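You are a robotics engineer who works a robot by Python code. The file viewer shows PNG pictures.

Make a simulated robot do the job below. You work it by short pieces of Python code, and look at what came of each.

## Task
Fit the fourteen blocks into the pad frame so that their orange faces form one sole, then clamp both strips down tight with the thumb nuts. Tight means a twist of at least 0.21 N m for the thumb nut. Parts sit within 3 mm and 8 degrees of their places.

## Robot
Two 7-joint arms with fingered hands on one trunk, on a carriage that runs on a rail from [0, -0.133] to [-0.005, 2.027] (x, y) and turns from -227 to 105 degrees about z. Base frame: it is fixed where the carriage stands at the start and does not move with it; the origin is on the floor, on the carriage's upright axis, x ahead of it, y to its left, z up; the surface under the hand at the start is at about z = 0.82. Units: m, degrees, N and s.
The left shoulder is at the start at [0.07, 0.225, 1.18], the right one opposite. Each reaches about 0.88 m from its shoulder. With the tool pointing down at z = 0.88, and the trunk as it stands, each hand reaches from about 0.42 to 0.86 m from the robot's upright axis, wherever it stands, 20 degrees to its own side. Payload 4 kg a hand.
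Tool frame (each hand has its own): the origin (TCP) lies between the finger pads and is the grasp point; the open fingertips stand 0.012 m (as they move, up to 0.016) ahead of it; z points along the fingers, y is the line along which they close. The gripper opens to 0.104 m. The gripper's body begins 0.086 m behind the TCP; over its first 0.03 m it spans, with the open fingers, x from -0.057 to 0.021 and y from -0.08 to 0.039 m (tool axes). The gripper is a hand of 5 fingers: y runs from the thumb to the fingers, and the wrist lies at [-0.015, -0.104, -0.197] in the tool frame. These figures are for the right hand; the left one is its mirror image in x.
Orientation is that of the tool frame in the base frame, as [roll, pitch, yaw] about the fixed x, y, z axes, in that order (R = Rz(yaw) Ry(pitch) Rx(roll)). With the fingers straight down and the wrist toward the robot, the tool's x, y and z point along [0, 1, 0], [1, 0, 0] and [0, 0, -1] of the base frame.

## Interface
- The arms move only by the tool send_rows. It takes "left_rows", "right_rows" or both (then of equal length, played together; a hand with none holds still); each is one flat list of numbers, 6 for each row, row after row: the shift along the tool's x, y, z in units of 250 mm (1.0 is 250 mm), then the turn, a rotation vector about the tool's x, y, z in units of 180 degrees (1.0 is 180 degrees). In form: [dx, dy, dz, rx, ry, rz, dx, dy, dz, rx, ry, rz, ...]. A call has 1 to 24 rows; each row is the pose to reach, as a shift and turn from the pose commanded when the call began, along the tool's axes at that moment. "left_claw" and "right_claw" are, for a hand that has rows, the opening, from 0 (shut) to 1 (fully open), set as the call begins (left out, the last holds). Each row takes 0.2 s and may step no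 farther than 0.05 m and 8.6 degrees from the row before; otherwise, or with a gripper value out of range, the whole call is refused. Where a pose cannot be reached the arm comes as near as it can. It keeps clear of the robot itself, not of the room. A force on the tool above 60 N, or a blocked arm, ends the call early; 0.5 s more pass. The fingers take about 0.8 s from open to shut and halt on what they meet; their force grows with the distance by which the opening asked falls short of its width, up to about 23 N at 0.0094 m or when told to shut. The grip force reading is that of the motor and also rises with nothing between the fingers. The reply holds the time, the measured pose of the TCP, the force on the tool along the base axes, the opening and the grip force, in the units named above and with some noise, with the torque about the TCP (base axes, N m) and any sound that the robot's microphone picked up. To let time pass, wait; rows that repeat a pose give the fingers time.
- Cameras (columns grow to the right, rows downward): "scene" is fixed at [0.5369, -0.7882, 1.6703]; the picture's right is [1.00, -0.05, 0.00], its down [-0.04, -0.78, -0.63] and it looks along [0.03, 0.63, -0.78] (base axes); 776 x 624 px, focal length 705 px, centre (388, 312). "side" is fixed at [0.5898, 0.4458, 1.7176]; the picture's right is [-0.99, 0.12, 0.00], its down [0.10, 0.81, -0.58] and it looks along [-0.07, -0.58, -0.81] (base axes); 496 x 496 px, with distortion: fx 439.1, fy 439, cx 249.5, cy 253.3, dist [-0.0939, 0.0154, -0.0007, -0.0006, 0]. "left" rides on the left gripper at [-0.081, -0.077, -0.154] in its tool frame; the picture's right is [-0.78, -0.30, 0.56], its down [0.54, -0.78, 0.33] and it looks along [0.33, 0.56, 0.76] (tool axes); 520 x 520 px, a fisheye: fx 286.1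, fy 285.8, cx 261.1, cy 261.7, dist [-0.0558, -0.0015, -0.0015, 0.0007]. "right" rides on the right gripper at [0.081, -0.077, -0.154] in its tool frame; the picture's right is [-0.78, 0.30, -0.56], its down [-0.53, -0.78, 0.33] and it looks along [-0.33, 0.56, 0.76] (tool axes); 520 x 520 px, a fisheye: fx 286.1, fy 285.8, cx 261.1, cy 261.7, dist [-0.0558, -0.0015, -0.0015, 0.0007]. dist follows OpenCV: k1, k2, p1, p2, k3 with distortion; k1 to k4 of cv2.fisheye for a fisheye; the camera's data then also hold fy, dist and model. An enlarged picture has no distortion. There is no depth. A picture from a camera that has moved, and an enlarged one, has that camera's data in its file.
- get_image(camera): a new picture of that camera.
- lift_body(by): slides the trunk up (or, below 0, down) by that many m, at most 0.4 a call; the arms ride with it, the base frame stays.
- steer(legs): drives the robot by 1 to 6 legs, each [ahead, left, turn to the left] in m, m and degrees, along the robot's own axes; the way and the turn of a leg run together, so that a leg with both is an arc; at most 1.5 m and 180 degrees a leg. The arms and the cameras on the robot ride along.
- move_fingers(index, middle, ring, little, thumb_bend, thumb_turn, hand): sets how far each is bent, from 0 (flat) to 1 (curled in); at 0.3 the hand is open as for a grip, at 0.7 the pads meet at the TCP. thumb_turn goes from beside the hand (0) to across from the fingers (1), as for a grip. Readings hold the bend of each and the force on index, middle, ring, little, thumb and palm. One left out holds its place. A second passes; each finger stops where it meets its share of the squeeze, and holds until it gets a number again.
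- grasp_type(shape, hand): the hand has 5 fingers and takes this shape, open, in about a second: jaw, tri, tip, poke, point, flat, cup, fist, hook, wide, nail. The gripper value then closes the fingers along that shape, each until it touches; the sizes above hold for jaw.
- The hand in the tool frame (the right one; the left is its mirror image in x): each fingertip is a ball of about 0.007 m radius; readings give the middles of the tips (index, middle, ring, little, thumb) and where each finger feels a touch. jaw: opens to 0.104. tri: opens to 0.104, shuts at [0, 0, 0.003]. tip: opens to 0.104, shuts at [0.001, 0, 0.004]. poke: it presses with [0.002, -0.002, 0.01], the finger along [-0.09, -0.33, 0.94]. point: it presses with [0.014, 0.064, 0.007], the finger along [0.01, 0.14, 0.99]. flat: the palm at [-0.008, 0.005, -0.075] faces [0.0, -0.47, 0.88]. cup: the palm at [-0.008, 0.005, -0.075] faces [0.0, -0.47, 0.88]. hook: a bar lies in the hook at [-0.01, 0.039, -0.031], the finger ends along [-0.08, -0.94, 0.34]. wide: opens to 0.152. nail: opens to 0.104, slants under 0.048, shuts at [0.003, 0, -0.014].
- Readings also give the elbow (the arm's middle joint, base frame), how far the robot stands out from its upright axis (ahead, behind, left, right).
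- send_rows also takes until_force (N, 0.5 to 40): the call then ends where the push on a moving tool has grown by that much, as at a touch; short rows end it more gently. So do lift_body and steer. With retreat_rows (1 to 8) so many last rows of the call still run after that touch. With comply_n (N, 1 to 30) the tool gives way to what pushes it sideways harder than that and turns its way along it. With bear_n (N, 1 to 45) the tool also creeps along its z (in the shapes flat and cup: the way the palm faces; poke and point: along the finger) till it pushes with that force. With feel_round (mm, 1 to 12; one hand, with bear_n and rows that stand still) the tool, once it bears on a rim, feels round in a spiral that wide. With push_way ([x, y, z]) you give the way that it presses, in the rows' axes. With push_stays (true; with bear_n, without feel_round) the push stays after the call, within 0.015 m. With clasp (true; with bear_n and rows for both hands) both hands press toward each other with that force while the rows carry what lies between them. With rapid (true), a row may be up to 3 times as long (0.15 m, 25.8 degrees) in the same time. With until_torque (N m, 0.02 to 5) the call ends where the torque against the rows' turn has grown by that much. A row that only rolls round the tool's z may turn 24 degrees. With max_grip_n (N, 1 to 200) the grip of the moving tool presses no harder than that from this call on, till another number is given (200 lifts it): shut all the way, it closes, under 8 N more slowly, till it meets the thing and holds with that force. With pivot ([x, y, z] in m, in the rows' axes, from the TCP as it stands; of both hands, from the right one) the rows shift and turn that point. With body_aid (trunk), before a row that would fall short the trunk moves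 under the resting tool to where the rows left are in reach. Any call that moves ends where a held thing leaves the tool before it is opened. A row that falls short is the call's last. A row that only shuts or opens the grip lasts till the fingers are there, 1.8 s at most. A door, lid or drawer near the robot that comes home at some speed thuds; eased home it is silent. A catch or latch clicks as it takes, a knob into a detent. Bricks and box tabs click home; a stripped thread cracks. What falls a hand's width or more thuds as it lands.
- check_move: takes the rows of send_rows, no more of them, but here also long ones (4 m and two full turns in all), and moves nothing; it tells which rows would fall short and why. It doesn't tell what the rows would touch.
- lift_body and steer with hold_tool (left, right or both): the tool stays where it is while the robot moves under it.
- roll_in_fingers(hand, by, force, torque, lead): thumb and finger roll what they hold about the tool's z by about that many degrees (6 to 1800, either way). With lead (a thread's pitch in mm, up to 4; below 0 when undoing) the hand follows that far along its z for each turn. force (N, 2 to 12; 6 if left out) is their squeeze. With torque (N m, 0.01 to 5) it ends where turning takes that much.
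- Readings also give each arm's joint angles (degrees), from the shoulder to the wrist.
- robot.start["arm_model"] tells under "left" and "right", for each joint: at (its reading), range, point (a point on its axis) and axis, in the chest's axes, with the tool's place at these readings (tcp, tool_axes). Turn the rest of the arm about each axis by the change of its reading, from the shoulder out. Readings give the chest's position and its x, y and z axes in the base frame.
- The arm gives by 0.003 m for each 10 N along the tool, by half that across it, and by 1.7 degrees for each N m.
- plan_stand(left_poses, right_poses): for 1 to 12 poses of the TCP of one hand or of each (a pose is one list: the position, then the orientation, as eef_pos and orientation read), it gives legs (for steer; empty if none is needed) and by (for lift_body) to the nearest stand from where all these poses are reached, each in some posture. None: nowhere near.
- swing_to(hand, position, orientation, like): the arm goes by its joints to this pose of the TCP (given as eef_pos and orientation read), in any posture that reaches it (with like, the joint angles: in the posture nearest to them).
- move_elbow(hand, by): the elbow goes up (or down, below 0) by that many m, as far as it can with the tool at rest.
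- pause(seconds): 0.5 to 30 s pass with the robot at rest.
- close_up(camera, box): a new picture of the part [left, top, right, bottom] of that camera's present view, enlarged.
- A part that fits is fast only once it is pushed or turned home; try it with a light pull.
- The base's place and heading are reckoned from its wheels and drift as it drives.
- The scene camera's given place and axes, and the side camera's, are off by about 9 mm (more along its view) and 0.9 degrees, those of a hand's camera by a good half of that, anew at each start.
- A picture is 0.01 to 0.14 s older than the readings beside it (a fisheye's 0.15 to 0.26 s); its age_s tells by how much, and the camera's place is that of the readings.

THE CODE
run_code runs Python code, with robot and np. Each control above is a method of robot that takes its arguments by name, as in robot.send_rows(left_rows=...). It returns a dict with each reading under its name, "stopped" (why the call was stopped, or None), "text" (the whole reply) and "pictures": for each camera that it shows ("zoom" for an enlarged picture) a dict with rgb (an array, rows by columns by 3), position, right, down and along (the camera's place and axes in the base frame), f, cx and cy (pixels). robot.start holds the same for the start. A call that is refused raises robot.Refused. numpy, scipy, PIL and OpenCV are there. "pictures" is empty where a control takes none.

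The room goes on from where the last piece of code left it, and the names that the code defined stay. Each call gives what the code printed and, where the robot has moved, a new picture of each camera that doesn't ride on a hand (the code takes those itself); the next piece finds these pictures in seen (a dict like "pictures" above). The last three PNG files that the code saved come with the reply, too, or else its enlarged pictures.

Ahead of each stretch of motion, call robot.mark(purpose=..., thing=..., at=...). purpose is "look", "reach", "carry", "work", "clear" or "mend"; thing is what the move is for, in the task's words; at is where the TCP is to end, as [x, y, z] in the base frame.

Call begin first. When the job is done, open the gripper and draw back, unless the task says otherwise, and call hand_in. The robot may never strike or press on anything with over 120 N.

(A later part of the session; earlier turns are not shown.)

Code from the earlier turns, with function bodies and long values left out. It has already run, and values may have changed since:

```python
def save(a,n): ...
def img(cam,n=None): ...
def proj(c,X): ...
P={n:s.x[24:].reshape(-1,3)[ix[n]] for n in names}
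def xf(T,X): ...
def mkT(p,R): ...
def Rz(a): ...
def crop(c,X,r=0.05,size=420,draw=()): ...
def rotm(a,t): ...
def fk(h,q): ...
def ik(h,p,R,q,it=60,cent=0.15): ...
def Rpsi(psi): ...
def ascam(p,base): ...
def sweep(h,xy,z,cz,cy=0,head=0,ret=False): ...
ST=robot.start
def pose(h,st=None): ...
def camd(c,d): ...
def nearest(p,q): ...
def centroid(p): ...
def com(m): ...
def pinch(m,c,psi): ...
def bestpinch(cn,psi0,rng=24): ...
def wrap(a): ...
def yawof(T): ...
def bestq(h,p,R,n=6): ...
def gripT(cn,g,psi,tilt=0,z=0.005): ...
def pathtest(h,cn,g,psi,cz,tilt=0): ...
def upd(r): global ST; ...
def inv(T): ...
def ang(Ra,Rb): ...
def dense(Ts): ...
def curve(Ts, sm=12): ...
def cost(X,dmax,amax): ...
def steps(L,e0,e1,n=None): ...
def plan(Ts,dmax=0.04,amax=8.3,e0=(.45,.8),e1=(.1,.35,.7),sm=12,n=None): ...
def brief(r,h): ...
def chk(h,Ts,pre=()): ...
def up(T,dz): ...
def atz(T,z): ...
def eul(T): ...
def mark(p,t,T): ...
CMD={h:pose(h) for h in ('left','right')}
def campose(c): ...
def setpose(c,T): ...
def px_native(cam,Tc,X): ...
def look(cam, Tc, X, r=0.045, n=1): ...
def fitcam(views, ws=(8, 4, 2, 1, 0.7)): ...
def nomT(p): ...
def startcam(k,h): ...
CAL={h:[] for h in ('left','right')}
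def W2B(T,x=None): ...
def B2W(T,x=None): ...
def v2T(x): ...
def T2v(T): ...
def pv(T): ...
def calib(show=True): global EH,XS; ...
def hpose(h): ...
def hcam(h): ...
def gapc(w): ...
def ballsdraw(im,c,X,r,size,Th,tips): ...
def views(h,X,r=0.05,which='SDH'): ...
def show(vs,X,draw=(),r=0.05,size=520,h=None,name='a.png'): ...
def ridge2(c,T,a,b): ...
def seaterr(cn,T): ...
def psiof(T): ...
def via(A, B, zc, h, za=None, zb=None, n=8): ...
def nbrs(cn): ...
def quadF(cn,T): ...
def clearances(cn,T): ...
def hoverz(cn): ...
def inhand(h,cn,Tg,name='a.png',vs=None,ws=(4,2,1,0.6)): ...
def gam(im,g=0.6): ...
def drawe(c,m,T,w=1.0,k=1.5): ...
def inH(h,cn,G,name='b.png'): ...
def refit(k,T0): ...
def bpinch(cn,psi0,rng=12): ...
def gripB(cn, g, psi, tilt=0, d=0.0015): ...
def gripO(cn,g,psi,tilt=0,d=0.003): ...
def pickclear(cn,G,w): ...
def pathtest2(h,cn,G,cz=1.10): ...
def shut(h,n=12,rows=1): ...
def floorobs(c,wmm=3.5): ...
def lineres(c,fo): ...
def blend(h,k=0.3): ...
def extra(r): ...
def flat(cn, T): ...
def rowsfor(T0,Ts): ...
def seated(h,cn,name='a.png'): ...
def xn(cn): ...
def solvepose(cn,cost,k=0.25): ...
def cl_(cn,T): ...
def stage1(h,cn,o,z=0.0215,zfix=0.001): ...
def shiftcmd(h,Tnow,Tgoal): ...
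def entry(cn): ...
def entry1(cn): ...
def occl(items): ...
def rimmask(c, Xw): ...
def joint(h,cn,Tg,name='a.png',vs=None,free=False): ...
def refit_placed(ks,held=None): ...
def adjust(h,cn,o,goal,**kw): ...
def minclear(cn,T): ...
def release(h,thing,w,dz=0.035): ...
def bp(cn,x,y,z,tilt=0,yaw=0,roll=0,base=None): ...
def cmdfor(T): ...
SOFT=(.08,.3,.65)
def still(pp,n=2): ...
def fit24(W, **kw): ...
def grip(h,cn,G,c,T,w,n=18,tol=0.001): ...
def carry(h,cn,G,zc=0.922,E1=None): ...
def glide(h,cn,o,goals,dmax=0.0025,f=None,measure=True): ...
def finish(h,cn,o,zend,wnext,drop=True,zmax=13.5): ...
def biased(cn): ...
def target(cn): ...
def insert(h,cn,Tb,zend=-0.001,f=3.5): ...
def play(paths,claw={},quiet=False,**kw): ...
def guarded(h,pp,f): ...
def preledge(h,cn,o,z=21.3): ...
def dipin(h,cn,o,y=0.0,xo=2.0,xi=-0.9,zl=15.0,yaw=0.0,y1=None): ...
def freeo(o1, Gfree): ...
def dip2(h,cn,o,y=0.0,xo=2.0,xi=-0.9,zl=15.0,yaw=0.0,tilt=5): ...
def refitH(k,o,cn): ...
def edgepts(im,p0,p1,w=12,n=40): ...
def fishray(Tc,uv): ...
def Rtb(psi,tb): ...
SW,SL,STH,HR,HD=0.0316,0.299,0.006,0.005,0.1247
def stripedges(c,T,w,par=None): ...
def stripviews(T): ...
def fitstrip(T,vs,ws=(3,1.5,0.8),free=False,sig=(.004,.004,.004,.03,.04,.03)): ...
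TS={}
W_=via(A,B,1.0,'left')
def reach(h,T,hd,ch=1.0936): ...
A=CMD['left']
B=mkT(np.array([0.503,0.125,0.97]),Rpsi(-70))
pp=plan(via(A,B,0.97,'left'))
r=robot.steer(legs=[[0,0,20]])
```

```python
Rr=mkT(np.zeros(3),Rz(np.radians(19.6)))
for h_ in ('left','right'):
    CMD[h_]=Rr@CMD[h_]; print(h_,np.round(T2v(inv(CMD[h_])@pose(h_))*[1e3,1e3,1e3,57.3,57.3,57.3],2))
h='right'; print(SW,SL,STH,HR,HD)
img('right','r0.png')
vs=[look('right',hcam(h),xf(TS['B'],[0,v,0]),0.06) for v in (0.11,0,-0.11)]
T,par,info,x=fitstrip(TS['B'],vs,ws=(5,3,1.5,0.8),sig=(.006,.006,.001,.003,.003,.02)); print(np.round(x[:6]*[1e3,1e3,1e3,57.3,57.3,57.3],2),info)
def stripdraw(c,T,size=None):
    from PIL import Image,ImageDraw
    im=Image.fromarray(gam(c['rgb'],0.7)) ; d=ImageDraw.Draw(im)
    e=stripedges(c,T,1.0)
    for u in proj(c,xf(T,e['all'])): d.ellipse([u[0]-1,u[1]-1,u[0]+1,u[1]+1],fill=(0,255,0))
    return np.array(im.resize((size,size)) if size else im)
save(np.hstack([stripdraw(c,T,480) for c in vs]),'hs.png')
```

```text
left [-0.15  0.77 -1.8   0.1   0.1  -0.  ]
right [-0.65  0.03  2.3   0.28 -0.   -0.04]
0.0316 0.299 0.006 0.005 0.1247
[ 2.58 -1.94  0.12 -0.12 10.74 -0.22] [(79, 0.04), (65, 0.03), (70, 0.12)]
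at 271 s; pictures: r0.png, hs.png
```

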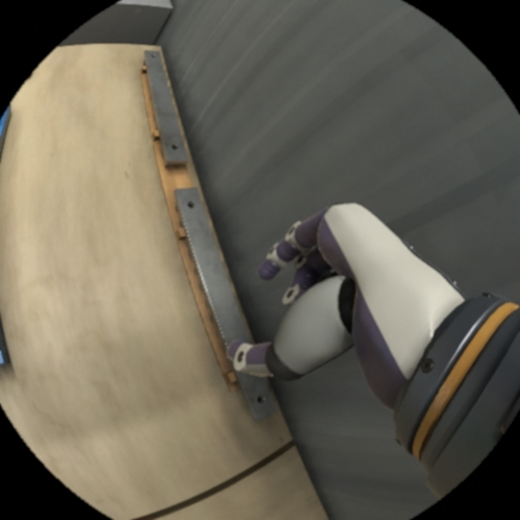

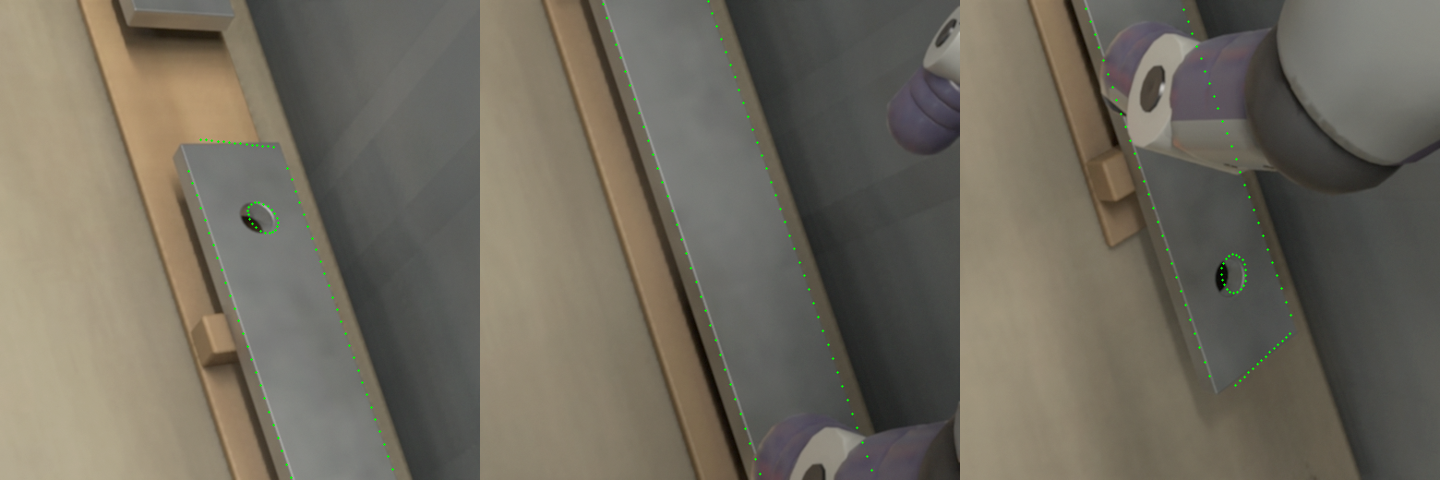

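```python
STH=0.0
T,par,info,x=fitstrip(TS['B'],vs,ws=(5,3,1.5,0.8),sig=(.006,.006,.002,.003,.003,.02)); print(np.round(x[:6]*[1e3,1e3,1e3,57.3,57.3,57.3],2),info)
c=look('right',hcam(h),xf(TS['A'],[0,-SL/2,0]),0.025)
TA,par,info,x=fitstrip(TS['A'],[look('right',hcam(h),xf(TS['A'],[0,v,0]),0.06) for v in (0.11,0,-0.11)],ws=(5,3,1.5,0.8),sig=(.006,.006,.002,.003,.003,.02)); print(np.round(x[:6]*[1e3,1e3,1e3,57.3,57.3,57.3],2),info)
from PIL import Image,ImageDraw
im=Image.fromarray(gam(c['rgb'],0.7)).resize((1040,1040),Image.BICUBIC); d=ImageDraw.Draw(im)
for dz in (0,2,4,6,8,10):
    for xx in (-SW/2,0,SW/2):
        u=proj(c,xf(TA,[[xx,-SL/2,-dz/1e3]]))[0]*2+0.5; d.ellipse([u[0]-2,u[1]-2,u[0]+2,u[1]+2],fill=(0,255,0))
save(np.array(im),'end.png')
save(np.hstack([stripdraw(c,T,480) for c in vs]),'hs.png')
```

```text
[ 0.27 -1.87  0.24  0.03 -0.62 -0.19] [(85, 0.03), (65, 0.02), (77, 0.08)]
[ 1.   -2.34  0.89  0.07 -0.02 -0.11] [(129, 0.11), (164, 0.06), (110, 0.07)]
at 271 s; pictures: end.png, hs.png
```

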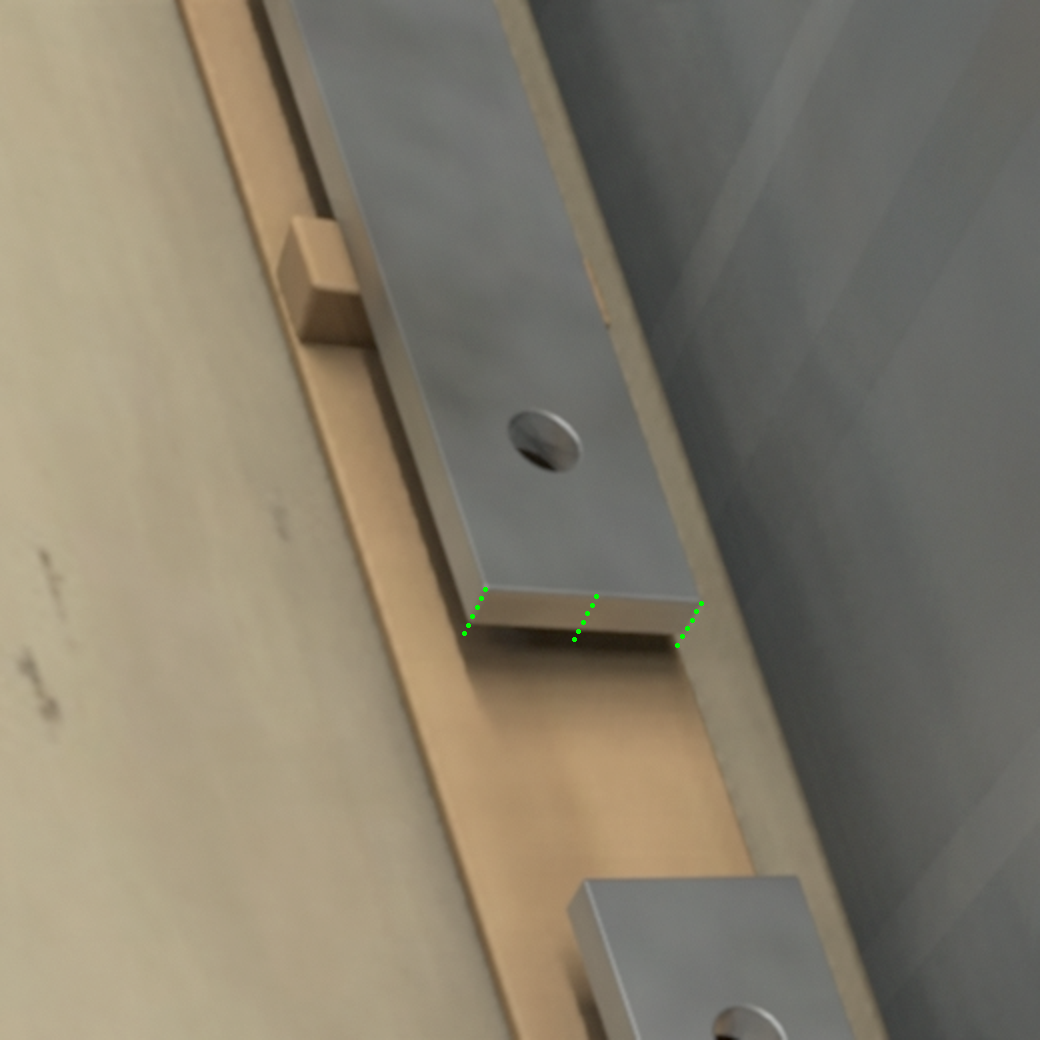

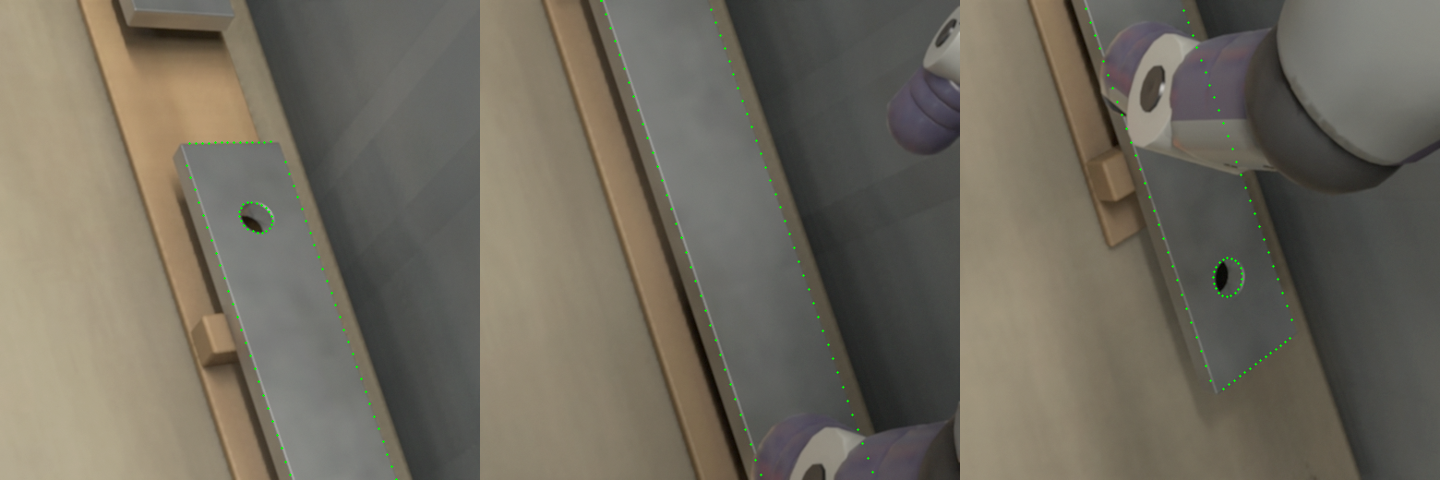

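```python
PC=np.array([0.0005,0,0.0035])  # pinch centre in the tool frame
def stripgrasp(Ts_,tb,off=(0,0,0)):
    psi=np.degrees(np.arctan2(Ts_[1,0],Ts_[0,0])); R=Rtb(psi,tb)
    p=Ts_[:3,3]+np.array([0,0,-0.0047])+Rz(np.radians(psi))@np.array(off)
    return mkT(p-R@PC,R)
TSr={'B':T.copy(),'A':TA.copy()}
G=W2B(stripgrasp(TSr['B'],5,(-0.005,0,0.024)))
Gm=W2B(stripgrasp(TSr['B'],5,(-0.012,0,0.06)))
pp=still(plan([CMD[h],Gm,G],dmax=0.025,e1=SOFT))
for T_ in pp: print(np.round(T_[:3,3],4),round(psiof(T_),1))
mark('reach','strip',W2B(stripgrasp(TSr['B'],1.5)))
r=play({h:pp},claw={h:gapc(0.039)})
print(ST['right_fingertips'])
img('right','r0.png')
X=CMD[h][:3,3]+[0.01,0,0.01]
vv=views(h,X,0.06)
save(np.hstack([crop(vv[k],X,0.06,480) for k in 'SDH']),'v.png')
```

```text
[ 0.8094 -0.2947  0.9642] 41.2
[ 0.8141 -0.2922  0.9551] 35.2
[ 0.82   -0.2891  0.9436] 27.6
[ 0.8259 -0.286   0.9322] 20.0
[ 0.8318 -0.2828  0.9207] 12.4
[ 0.8378 -0.2797  0.9091] 4.9
[ 0.8438 -0.2778  0.8892] 0.3
[ 0.8468 -0.2778  0.8746] 0.1
[ 0.8481 -0.2778  0.8678] 0.1
[ 0.8484 -0.2778  0.866 ] 0.1
[ 0.8484 -0.2778  0.866 ] 0.1
[ 0.8484 -0.2778  0.866 ] 0.1
right t=273.7 stop=None pos=[0.8479, -0.2778, 0.865] ori=[175.1, 0.2, 90.4] F=[0.6, -0.9, -0.5] M=[0.0, -0.01, 0.0] gap=0.0369 ff=[0.1, 0.1, 0.0, 0.1, 0.0, 0.0] q=[90.9, 57.4, -99.6, 57.9, 76.3, -44.2, 28.4] off [-0.5 -0.  -1. ] 0.36
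[[-0.0004, 0.0267, 0.0041], [-0.0084, -0.0036, -0.0467], [-0.0252, -0.0064, -0.0552], [-0.0363, -0.0083, -0.0613], [-0.0006, -0.0267, 0.0035]]
at 274 s; pictures: scene, side, r0.png, v.png
```

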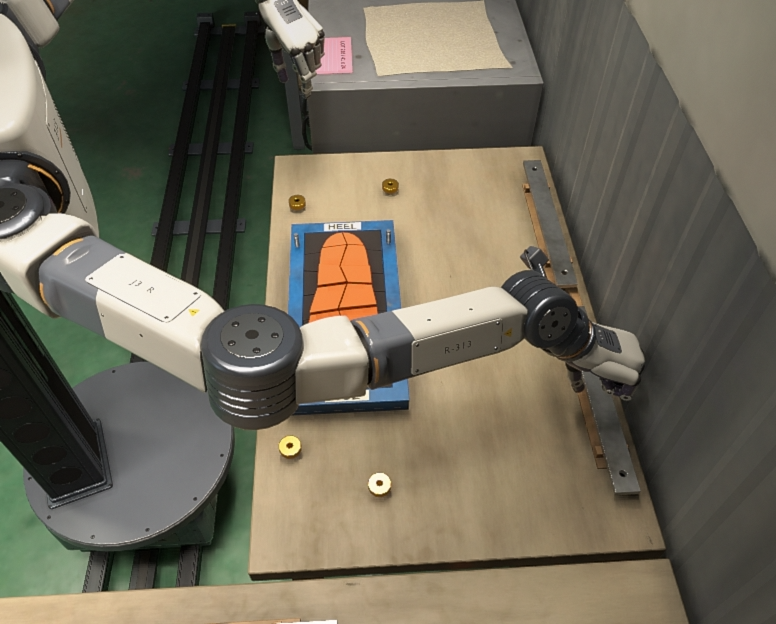

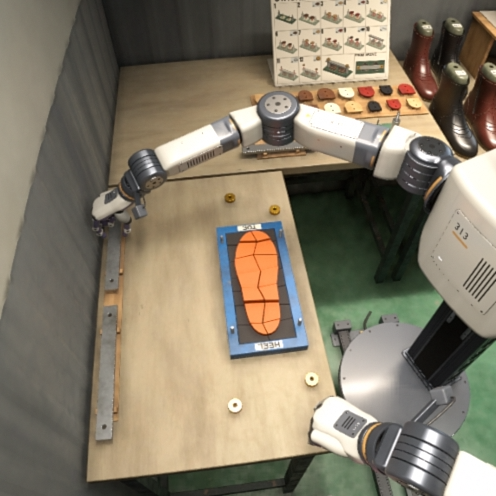

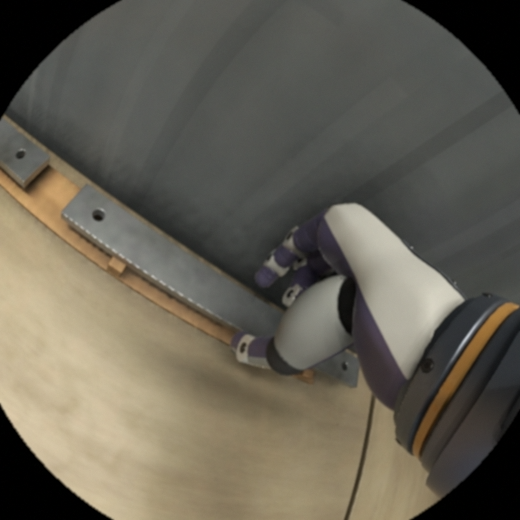

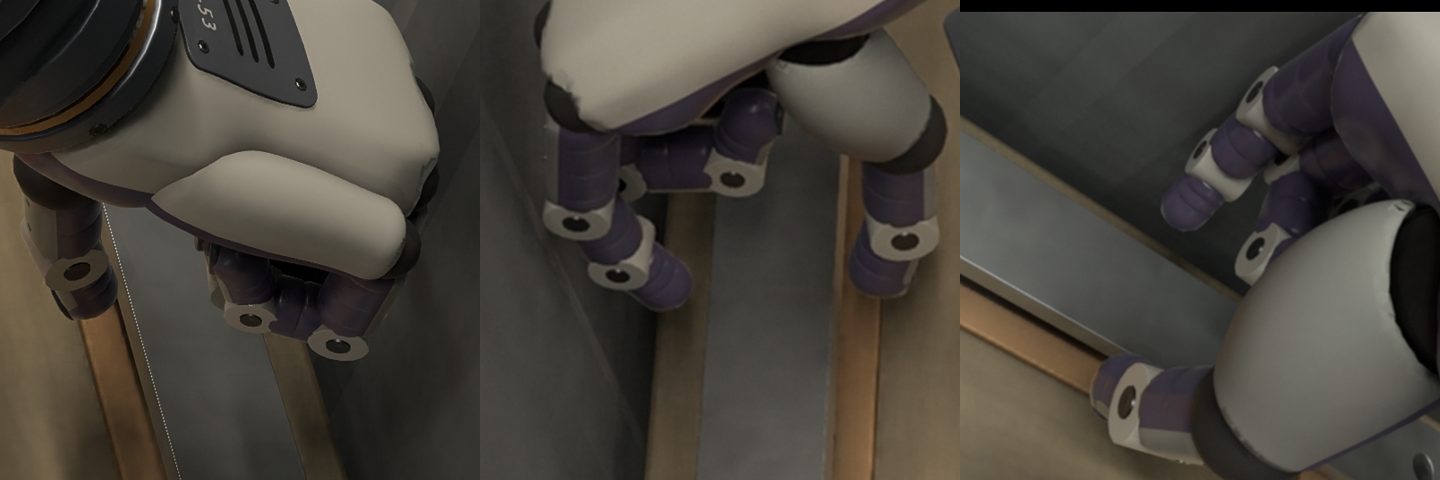

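```python
def handstrip(h,T0,vv_=(0.115,0.04,-0.12),sig=(.004,.004,.002,.003,.003,.02)):
    Tc=hcam(h); vs=[look(h,Tc,xf(T0,[0,v,0]),0.05) for v in vv_]
    T,par,info,x=fitstrip(T0,vs,ws=(3,1.5,0.8),sig=sig); print('strip shift',np.round(x[:6]*[1e3,1e3,1e3,57.3,57.3,57.3],2),info)
    return T,vs
T,vs=handstrip(h,TSr['B'])
Th=B2W(hpose(h)); tips=np.array(ST['right_fingertips'])[[0,4]]
print('tips in strip frame',np.round(xf(inv(T),xf(Th,tips))*1e3,1))
# fingertips as the fixed cameras should see them, if the hand is placed by the strip
Tht=TS['B']@inv(T)@Th; tw=xf(Tht,tips)
ims=[]
for k in 'SD':
    c=vv[k]; im=Image.fromarray(gam(c['rgb'],0.6)); d=ImageDraw.Draw(im)
    for p_,rr in zip(tw,(.007,.0085)):
        u=proj(c,p_[None])[0]; rp=rr*c['f']/((p_-c['C'])@c['R'][2]); d.ellipse([u[0]-rp,u[1]-rp,u[0]+rp,u[1]+rp],outline=(0,255,0))
    ims.append(np.array(im.resize((int(im.width*620/im.height),620))))
save(np.hstack(ims),'v.png')
save(np.hstack([stripdraw(c,T,480) for c in vs]),'hs.png')
```

```text
strip shift [-0.83  1.53  0.74  0.09  0.13  0.13] [(80, 0.03), (57, 0.03), (60, 0.07)]
tips in strip frame [[ 22.3  -2.4  19.4]
 [-31.   -2.7  15.9]]
at 274 s; pictures: v.png, hs.png
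```

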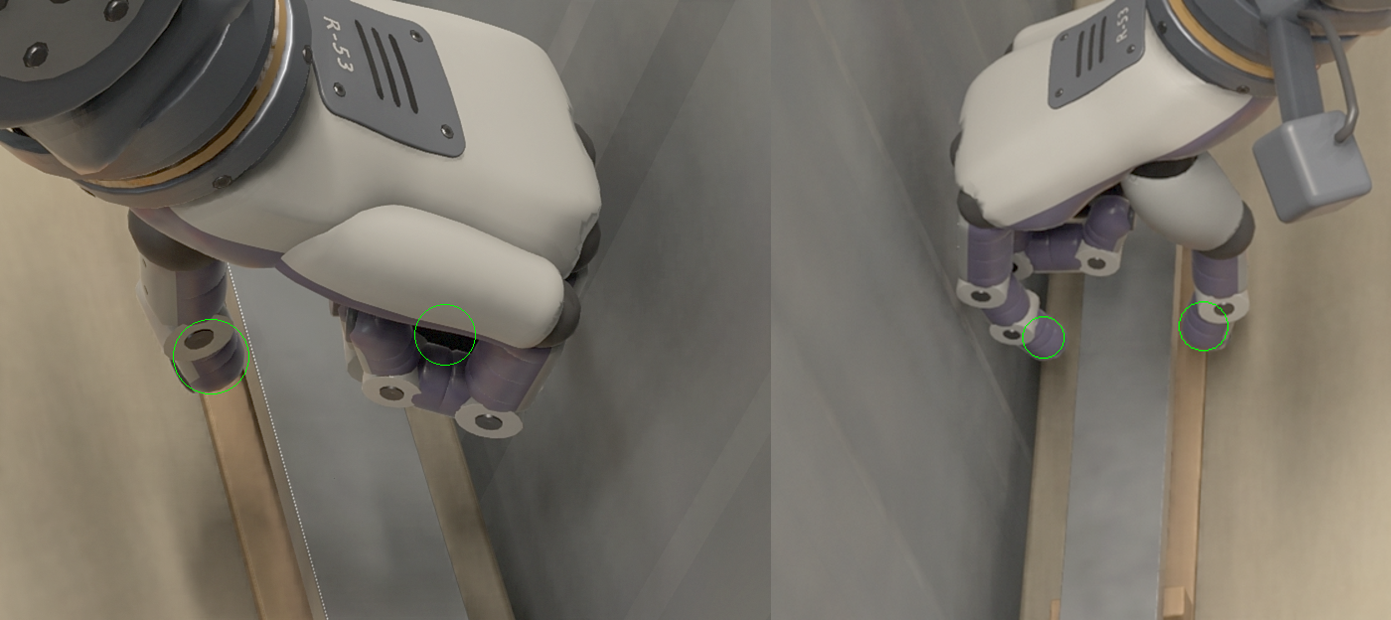

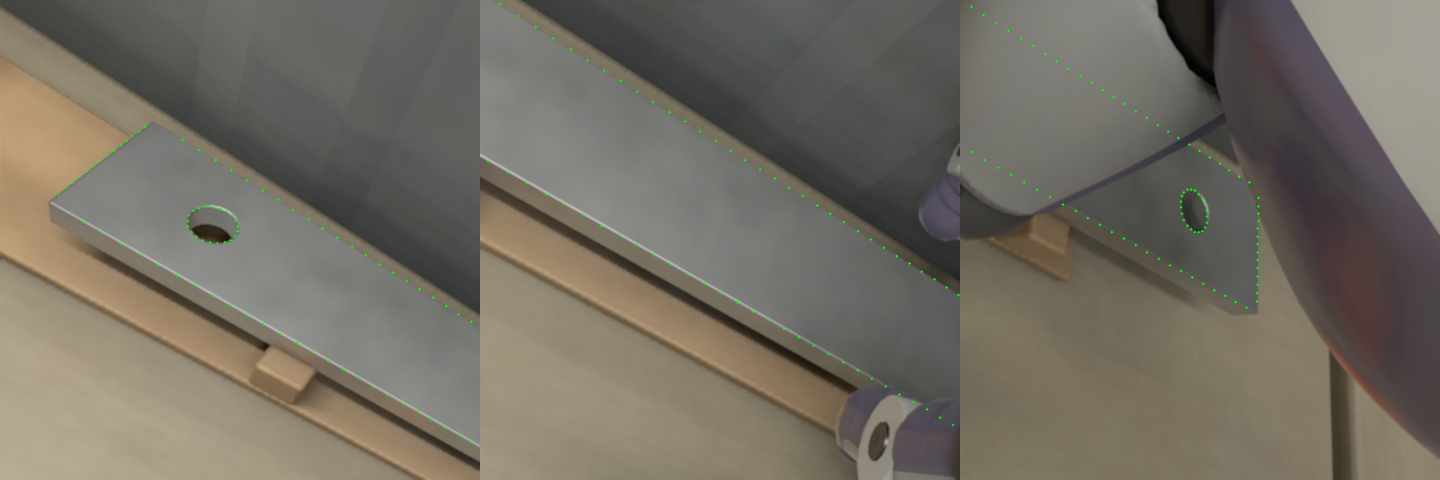

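```python
PC=np.array([-0.0002,0,0.0038])
TSr['B']=T.copy()
Th=B2W(hpose(h))
def cmdfor(Tw): return shiftcmd(h,Th,Tw)
G1=cmdfor(stripgrasp(T,5,(-0.0008,0,0.011))); G2=cmdfor(stripgrasp(T,4.2,(-0.0008,0,0.004))); G3=cmdfor(stripgrasp(T,2.5,(-0.0014,0,-0.0002)))
pp=still(plan([CMD[h],G1,G2,G3],dmax=0.005,sm=2,e1=(0.3,0.7)))
for T_ in pp: print(np.round(xf(inv(T),xf(B2W(T_),tips))*1e3,1).ravel())
r=guarded(h,pp,3)
T,vs=handstrip(h,TSr['B'])
Th=B2W(hpose(h)); tips=np.array(ST['right_fingertips'])[[0,4]]
print('tips in strip frame',np.round(xf(inv(T),xf(Th,tips))*1e3,1))
X=CMD[h][:3,3]+[0.01,0,0.01]
vv=views(h,X,0.05)
save(np.hstack([crop(vv[k],X,0.05,480) for k in 'SDH']),'v.png')
```

```text
[ 23.1  -2.1  17.9 -30.2  -2.2  14.3]
[ 24.1  -1.4  14.6 -29.2  -1.6  11. ]
[ 25.4  -0.6  10.5 -27.9  -0.8   6.8]
[ 26.   -0.2   6.  -27.3  -0.4   2.6]
[ 26.   -0.2   1.3 -27.3  -0.3  -1.5]
[ 25.7  -0.2  -2.3 -27.7  -0.3  -4.1]
[ 25.5  -0.2  -3.9 -27.9  -0.3  -5.2]
[ 25.5  -0.2  -3.9 -27.9  -0.3  -5.2]
[ 25.5  -0.2  -3.9 -27.9  -0.3  -5.2]
right t=275.7 stop=None pos=[0.8531, -0.2742, 0.8422] ori=[177.4, 0.0, 90.0] F=[-0.3, -0.3, 0.2] M=[-0.03, -0.01, 0.05] gap=0.0369 ff=[0.0, 0.0, 0.0, 0.0, 0.0, 0.1] q=[88.1, 54.5, -98.7, 52.9, 79.1, -44.2, 25.5] off [ 1.5  1.3 -0.9] 0.14
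strip shift [ 2.42  1.35 -2.3   0.36 -1.38  0.22] [(82, 0.04), (57, 0.03), (29, 0.11)]
tips in strip frame [[ 24.   -0.9  -2.7]
 [-29.4  -0.7  -2.8]]
at 276 s; pictures: scene, side, v.png
```

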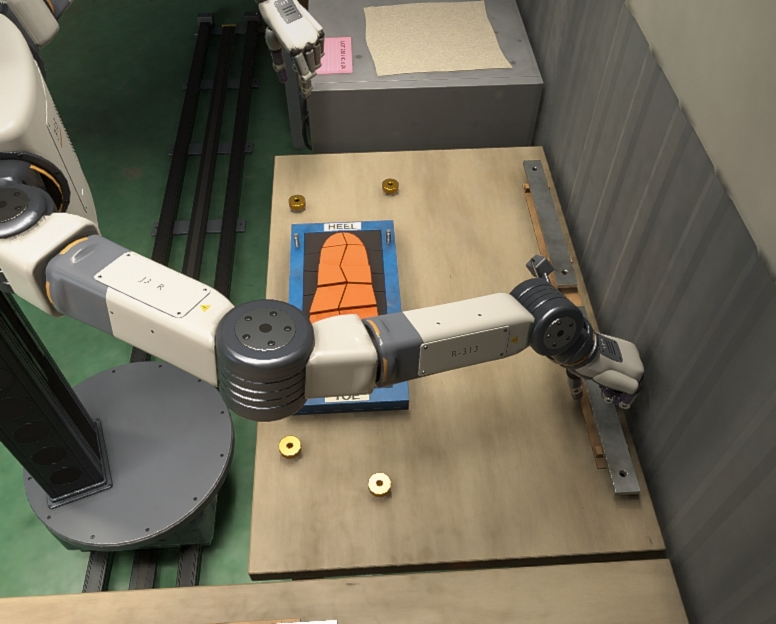

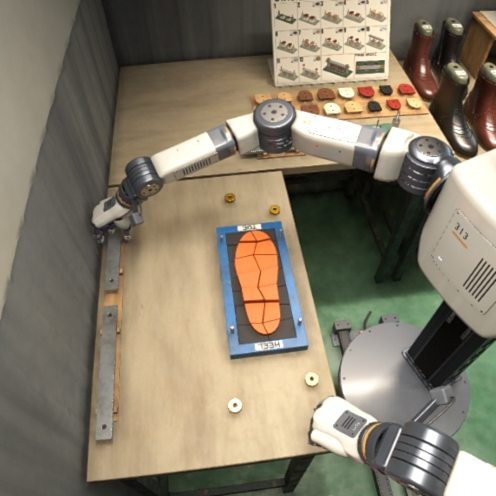

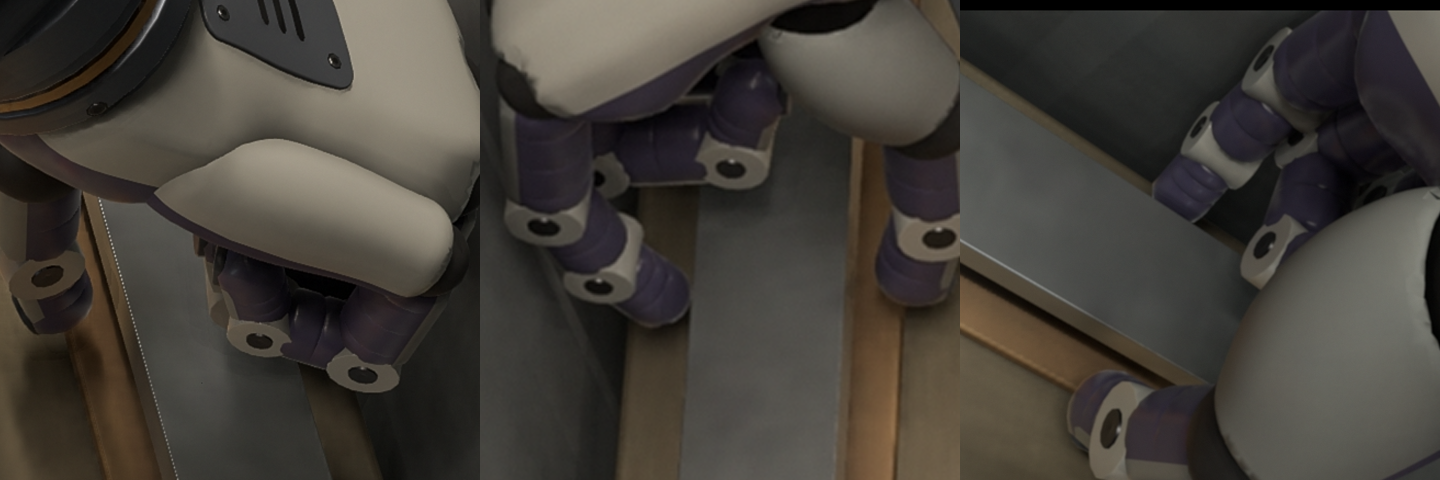

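```python
Tc=hcam(h); vs=[look(h,Tc,xf(TSr['B'],[0,v,0]),r_) for v,r_ in ((0.12,0.045),(0.04,0.05),(-0.125,0.03))]
T,par,info,x=fitstrip(TSr['B'],vs,ws=(3,1.5,0.8),sig=(.003,.003,.002,.001,.0005,.003)); print(np.round(x[:6]*[1e3,1e3,1e3,57.3,57.3,57.3],2),info)
print('tips in strip frame',np.round(xf(inv(T),xf(Th,tips))*1e3,1))
save(np.hstack([stripdraw(c,T,480) for c in vs]),'hs.png')
def tipdraw(vv,tw,keys='SD',size=620):
    ims=[]
    for k in keys:
        c=vv[k]; im=Image.fromarray(gam(c['rgb'],0.6)); s=size/im.height*1.0; im=im.resize((int(im.width*s),size),Image.BICUBIC); d=ImageDraw.Draw(im)
        for p_,rr in zip(tw,(.007,.0085)):
            u=proj(c,p_[None])[0]*s; rp=s*rr*c['f']/((p_-c['C'])@c['R'][2]); d.ellipse([u[0]-rp,u[1]-rp,u[0]+rp,u[1]+rp],outline=(0,255,0))
        ims.append(np.array(im))
    return np.hstack(ims)
save(tipdraw(vv,xf(TS['B']@inv(T)@Th,tips)),'v.png')
```

```text
[ 1.87  0.57 -1.49  0.8  -0.01  0.42] [(75, 0.06), (57, 0.07), (23, 0.07)]
tips in strip frame [[ 24.6  -0.2  -3. ]
 [-28.8   0.1  -4.3]]
at 276 s; pictures: hs.png, v.png
```

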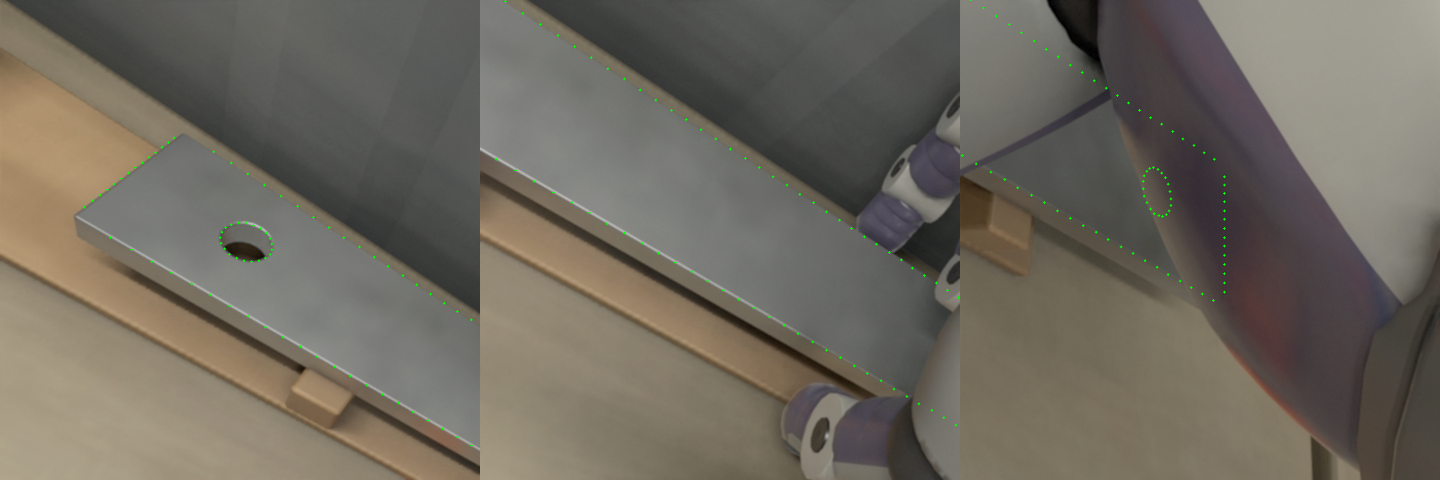

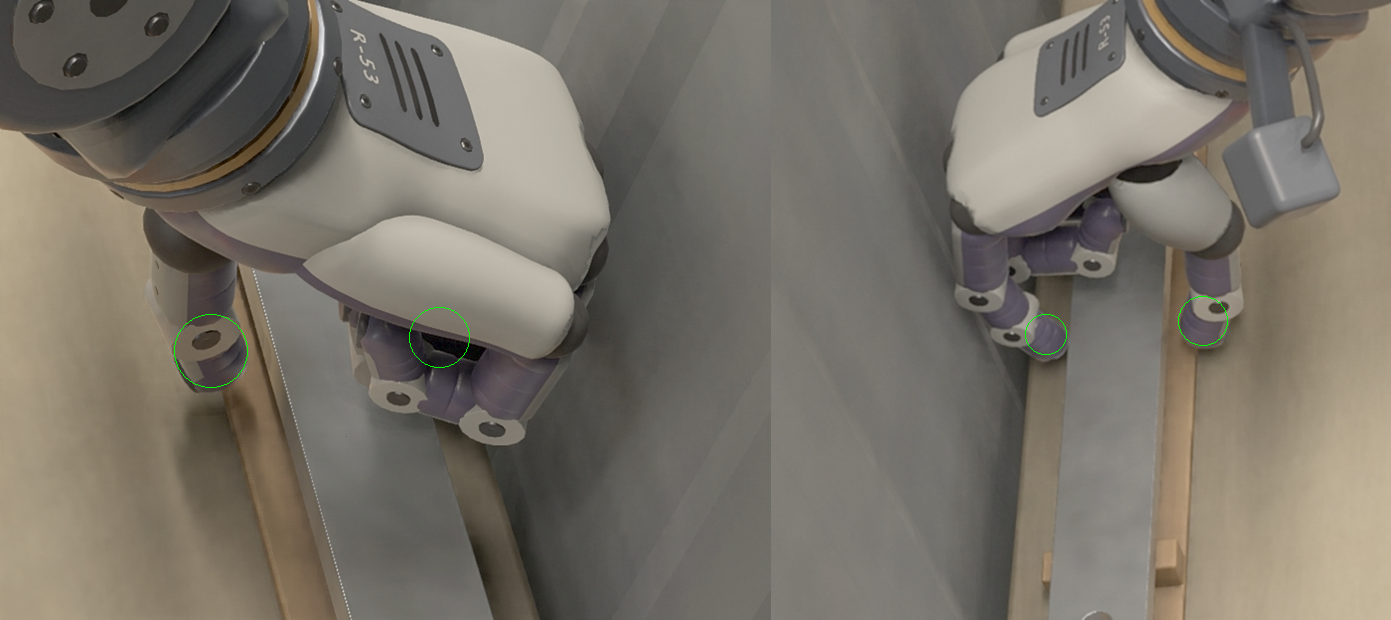

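```python
r=shut(h,20); print(ST['right_fingertips'])
A=CMD[h].copy(); B=A.copy(); B[:3,3]+=[-0.006,0,0.022]
mark('carry','strip',W2B(mkT(np.array([0.580,-0.1046,0.872]),Rpsi(0.4))))
pp=still(plan([A,up(A,0.005),B],dmax=0.008,sm=2,e0=(0.25,0.6),e1=(0.3,0.7)))
r=play({h:pp}); print(ST['right_fingertips'])
def fitheld(T0,hand=True,ws=(4,2.5,1.5,0.8),sig=(.004,.004,.004,.05,.06,.04),show=True):
    vs=stripviews(T0)
    if hand: vs+= [look(h,hcam(h),xf(T0,[0,v,0]),0.05) for v in (0.115,0.04)]
    T,par,info,x=fitstrip(T0,vs[:6],ws=ws,sig=sig); print('shift',np.round(x[:6]*[1e3,1e3,1e3,57.3,57.3,57.3],2),info)
    if show: save(np.vstack([np.hstack([stripdraw(c,T,400) for c in vs[:3]]),np.hstack([stripdraw(c,T,400) for c in vs[3:6]])]),'hs.png')
    return T,vs
T0=TS['B'].copy(); T0[:3,3]+=[-0.006,0,0.021]
T,vs=fitheld(T0,hand=False); print(pv(T))
```

```text
right t=277.1 stop=None pos=[0.8531, -0.2743, 0.8418] ori=[177.4, 0.0, 90.0] F=[-0.1, 0.4, 0.1] M=[0.0, 0.02, 0.0] gap=0.0243 ff=[19.3, 0.0, 0.1, 0.0, 19.5, 0.0] q=[88.1, 54.5, -98.7, 52.9, 79.1, -44.2, 25.5] off [ 1.1  0.8 -1. ] 0.1
[[0.0004, 0.0204, 0.0046], [-0.0081, -0.0035, -0.0544], [-0.0258, -0.0073, -0.0613], [-0.0361, -0.0085, -0.067], [0.0001, -0.0214, 0.0029]]
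right t=278.8 stop=None pos=[0.8444, -0.275, 0.8626] ori=[177.4, 0.0, 90.0] F=[-0.1, -0.2, -2.4] M=[0.0, 0.01, 0.04] gap=0.0241 ff=[19.2, 0.0, 0.0, 0.1, 19.2, 0.1] q=[90.4, 56.5, -98.2, 56.7, 77.5, -47.0, 27.0] off [-1.6  0.1 -2.2] 0.1
[[0.0004, 0.0204, 0.0046], [-0.0078, -0.0023, -0.0592], [-0.0249, -0.004, -0.0659], [-0.0371, -0.0063, -0.0707], [0.0001, -0.0214, 0.0029]]
shift [-1.92  0.16  0.13  0.07 -0.65  0.71] [(28, 0.38), (52, 0.05), (90, 0.05), (114, 0.07), (119, 0.09), (64, 0.22)]
[ 846.37 -275.77  863.84    0.03   -0.63    1.31]
at 279 s; pictures: scene, side, hs.png
```

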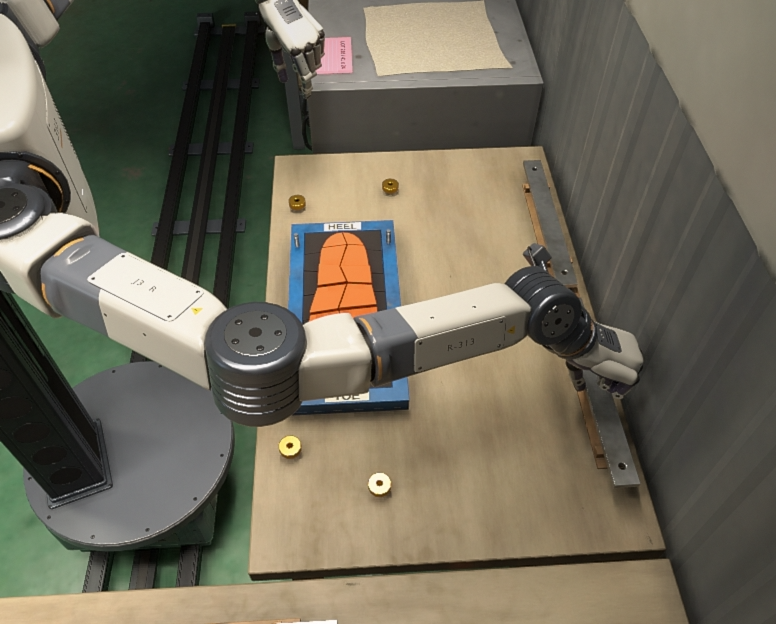

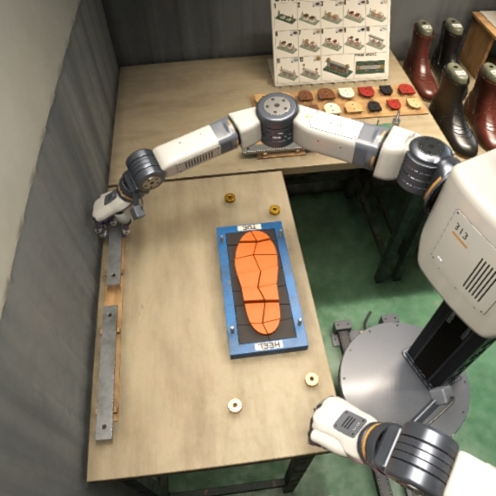

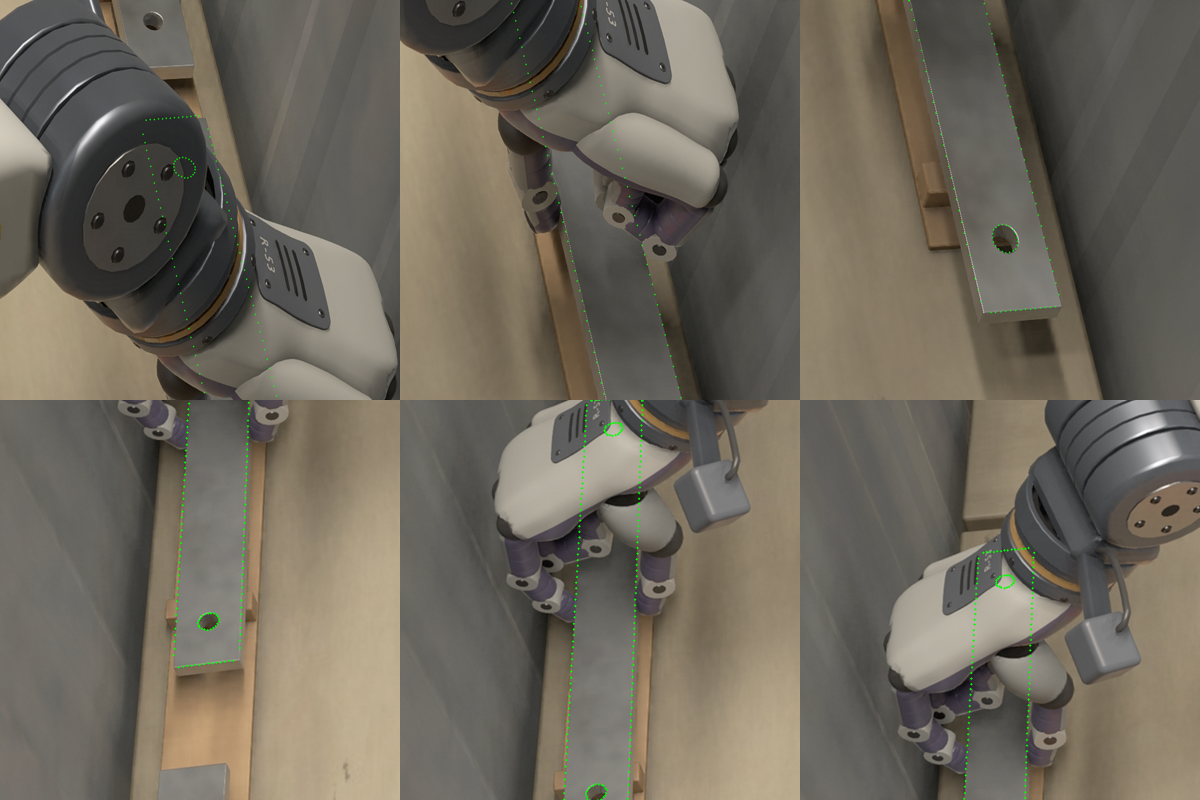

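```python
def stripseat(a,b):
    pa,pb=np.array(P[a][:2]),np.array(P[b][:2]); d=pa-pb; yaw=np.arctan2(-d[0],d[1])
    return mkT(np.r_[(pa+pb)/2,0.8453+0.008],Rz(yaw))
SS={'far':stripseat('T2','T3'),'near':stripseat('T1','T4')}
print({k:pv(v) for k,v in SS.items()},P['T2'])
ZST=0.871
Tl=T.copy(); 
goal=atz(SS['far'],ZST+0.008+0.007)
Tflat=mkT(T[:3,3],Rz(np.arctan2(T[1,0],T[0,0])))
B=shiftcmd(h,Tflat,goal); A=CMD[h].copy()
m1=A.copy(); m1[:3,3]+=[-0.03,0.012,0.03]; m2=B.copy(); m2[:3,3]+=[0.03,-0.015,0.02]
pp=still(plan([A,m1,m2,B],dmax=0.028,e0=(0.2,0.45,0.75),e1=SOFT),3)
print(len(pp)); 
for T_ in pp: print(np.round(T_[:3,3],4),round(psiof(T_),1))
r=play({h:pp})
T,vs=fitheld(goal,hand=False); print(pv(T),pv(goal))
img('right','r0.png')
```

```text
{'far': array([ 580.06, -104.43,  853.3 ,    0.  ,    0.  ,    0.4 ]), 'near': array([ 432.14, -105.34,  853.3 ,    0.  ,    0.  ,    0.36])} [0.57919001 0.02044903 0.87085915]
19
[ 0.8419 -0.2736  0.8678] 0.1
[ 0.8337 -0.2703  0.876 ] 0.1
[ 0.8194 -0.264   0.8885] 0.0
[ 0.7977 -0.2503  0.8951] -0.0
[ 0.7758 -0.2349  0.8965] -0.1
[ 0.754  -0.2194  0.8978] -0.2
[ 0.7322 -0.2039  0.8991] -0.3
[ 0.7104 -0.1884  0.9004] -0.4
[ 0.6886 -0.1729  0.9017] -0.5
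[ 0.6667 -0.1574  0.9029] -0.6
[ 0.6449 -0.1419  0.9042] -0.7
[ 0.6231 -0.1265  0.9052] -0.8
[ 0.601  -0.1128  0.8999] -0.9
[ 0.5874 -0.1058  0.8915] -0.9
[ 0.5813 -0.1027  0.8874] -0.9
[ 0.5796 -0.1019  0.8863] -0.9
[ 0.5796 -0.1019  0.8863] -0.9
[ 0.5796 -0.1019  0.8863] -0.9
[ 0.5796 -0.1019  0.8863] -0.9
right t=282.7 stop=None pos=[0.5796, -0.1027, 0.887] ori=[177.8, 0.3, 89.2] F=[-0.6, 0.4, -2.1] M=[-0.01, -0.04, 0.02] gap=0.0241 ff=[18.9, 0.0, 0.0, 0.0, 18.9, 0.0] q=[96.8, 66.7, -100.7, 126.3, 50.2, -79.6, 85.2] off [-0.  -0.8  0.7] 0.48
shift [ 0.46 -0.56  2.24  0.05  0.09 -0.63] [(63, 0.18), (58, 0.25), (99, 0.14), (104, 0.06), (80, 0.1), (70, 0.27)]
[ 580.52 -104.99  888.24    0.05    0.09   -0.23] [ 580.06 -104.43  886.      0.      0.      0.4 ]
at 283 s; pictures: scene, side, hs.png, r0.png
```

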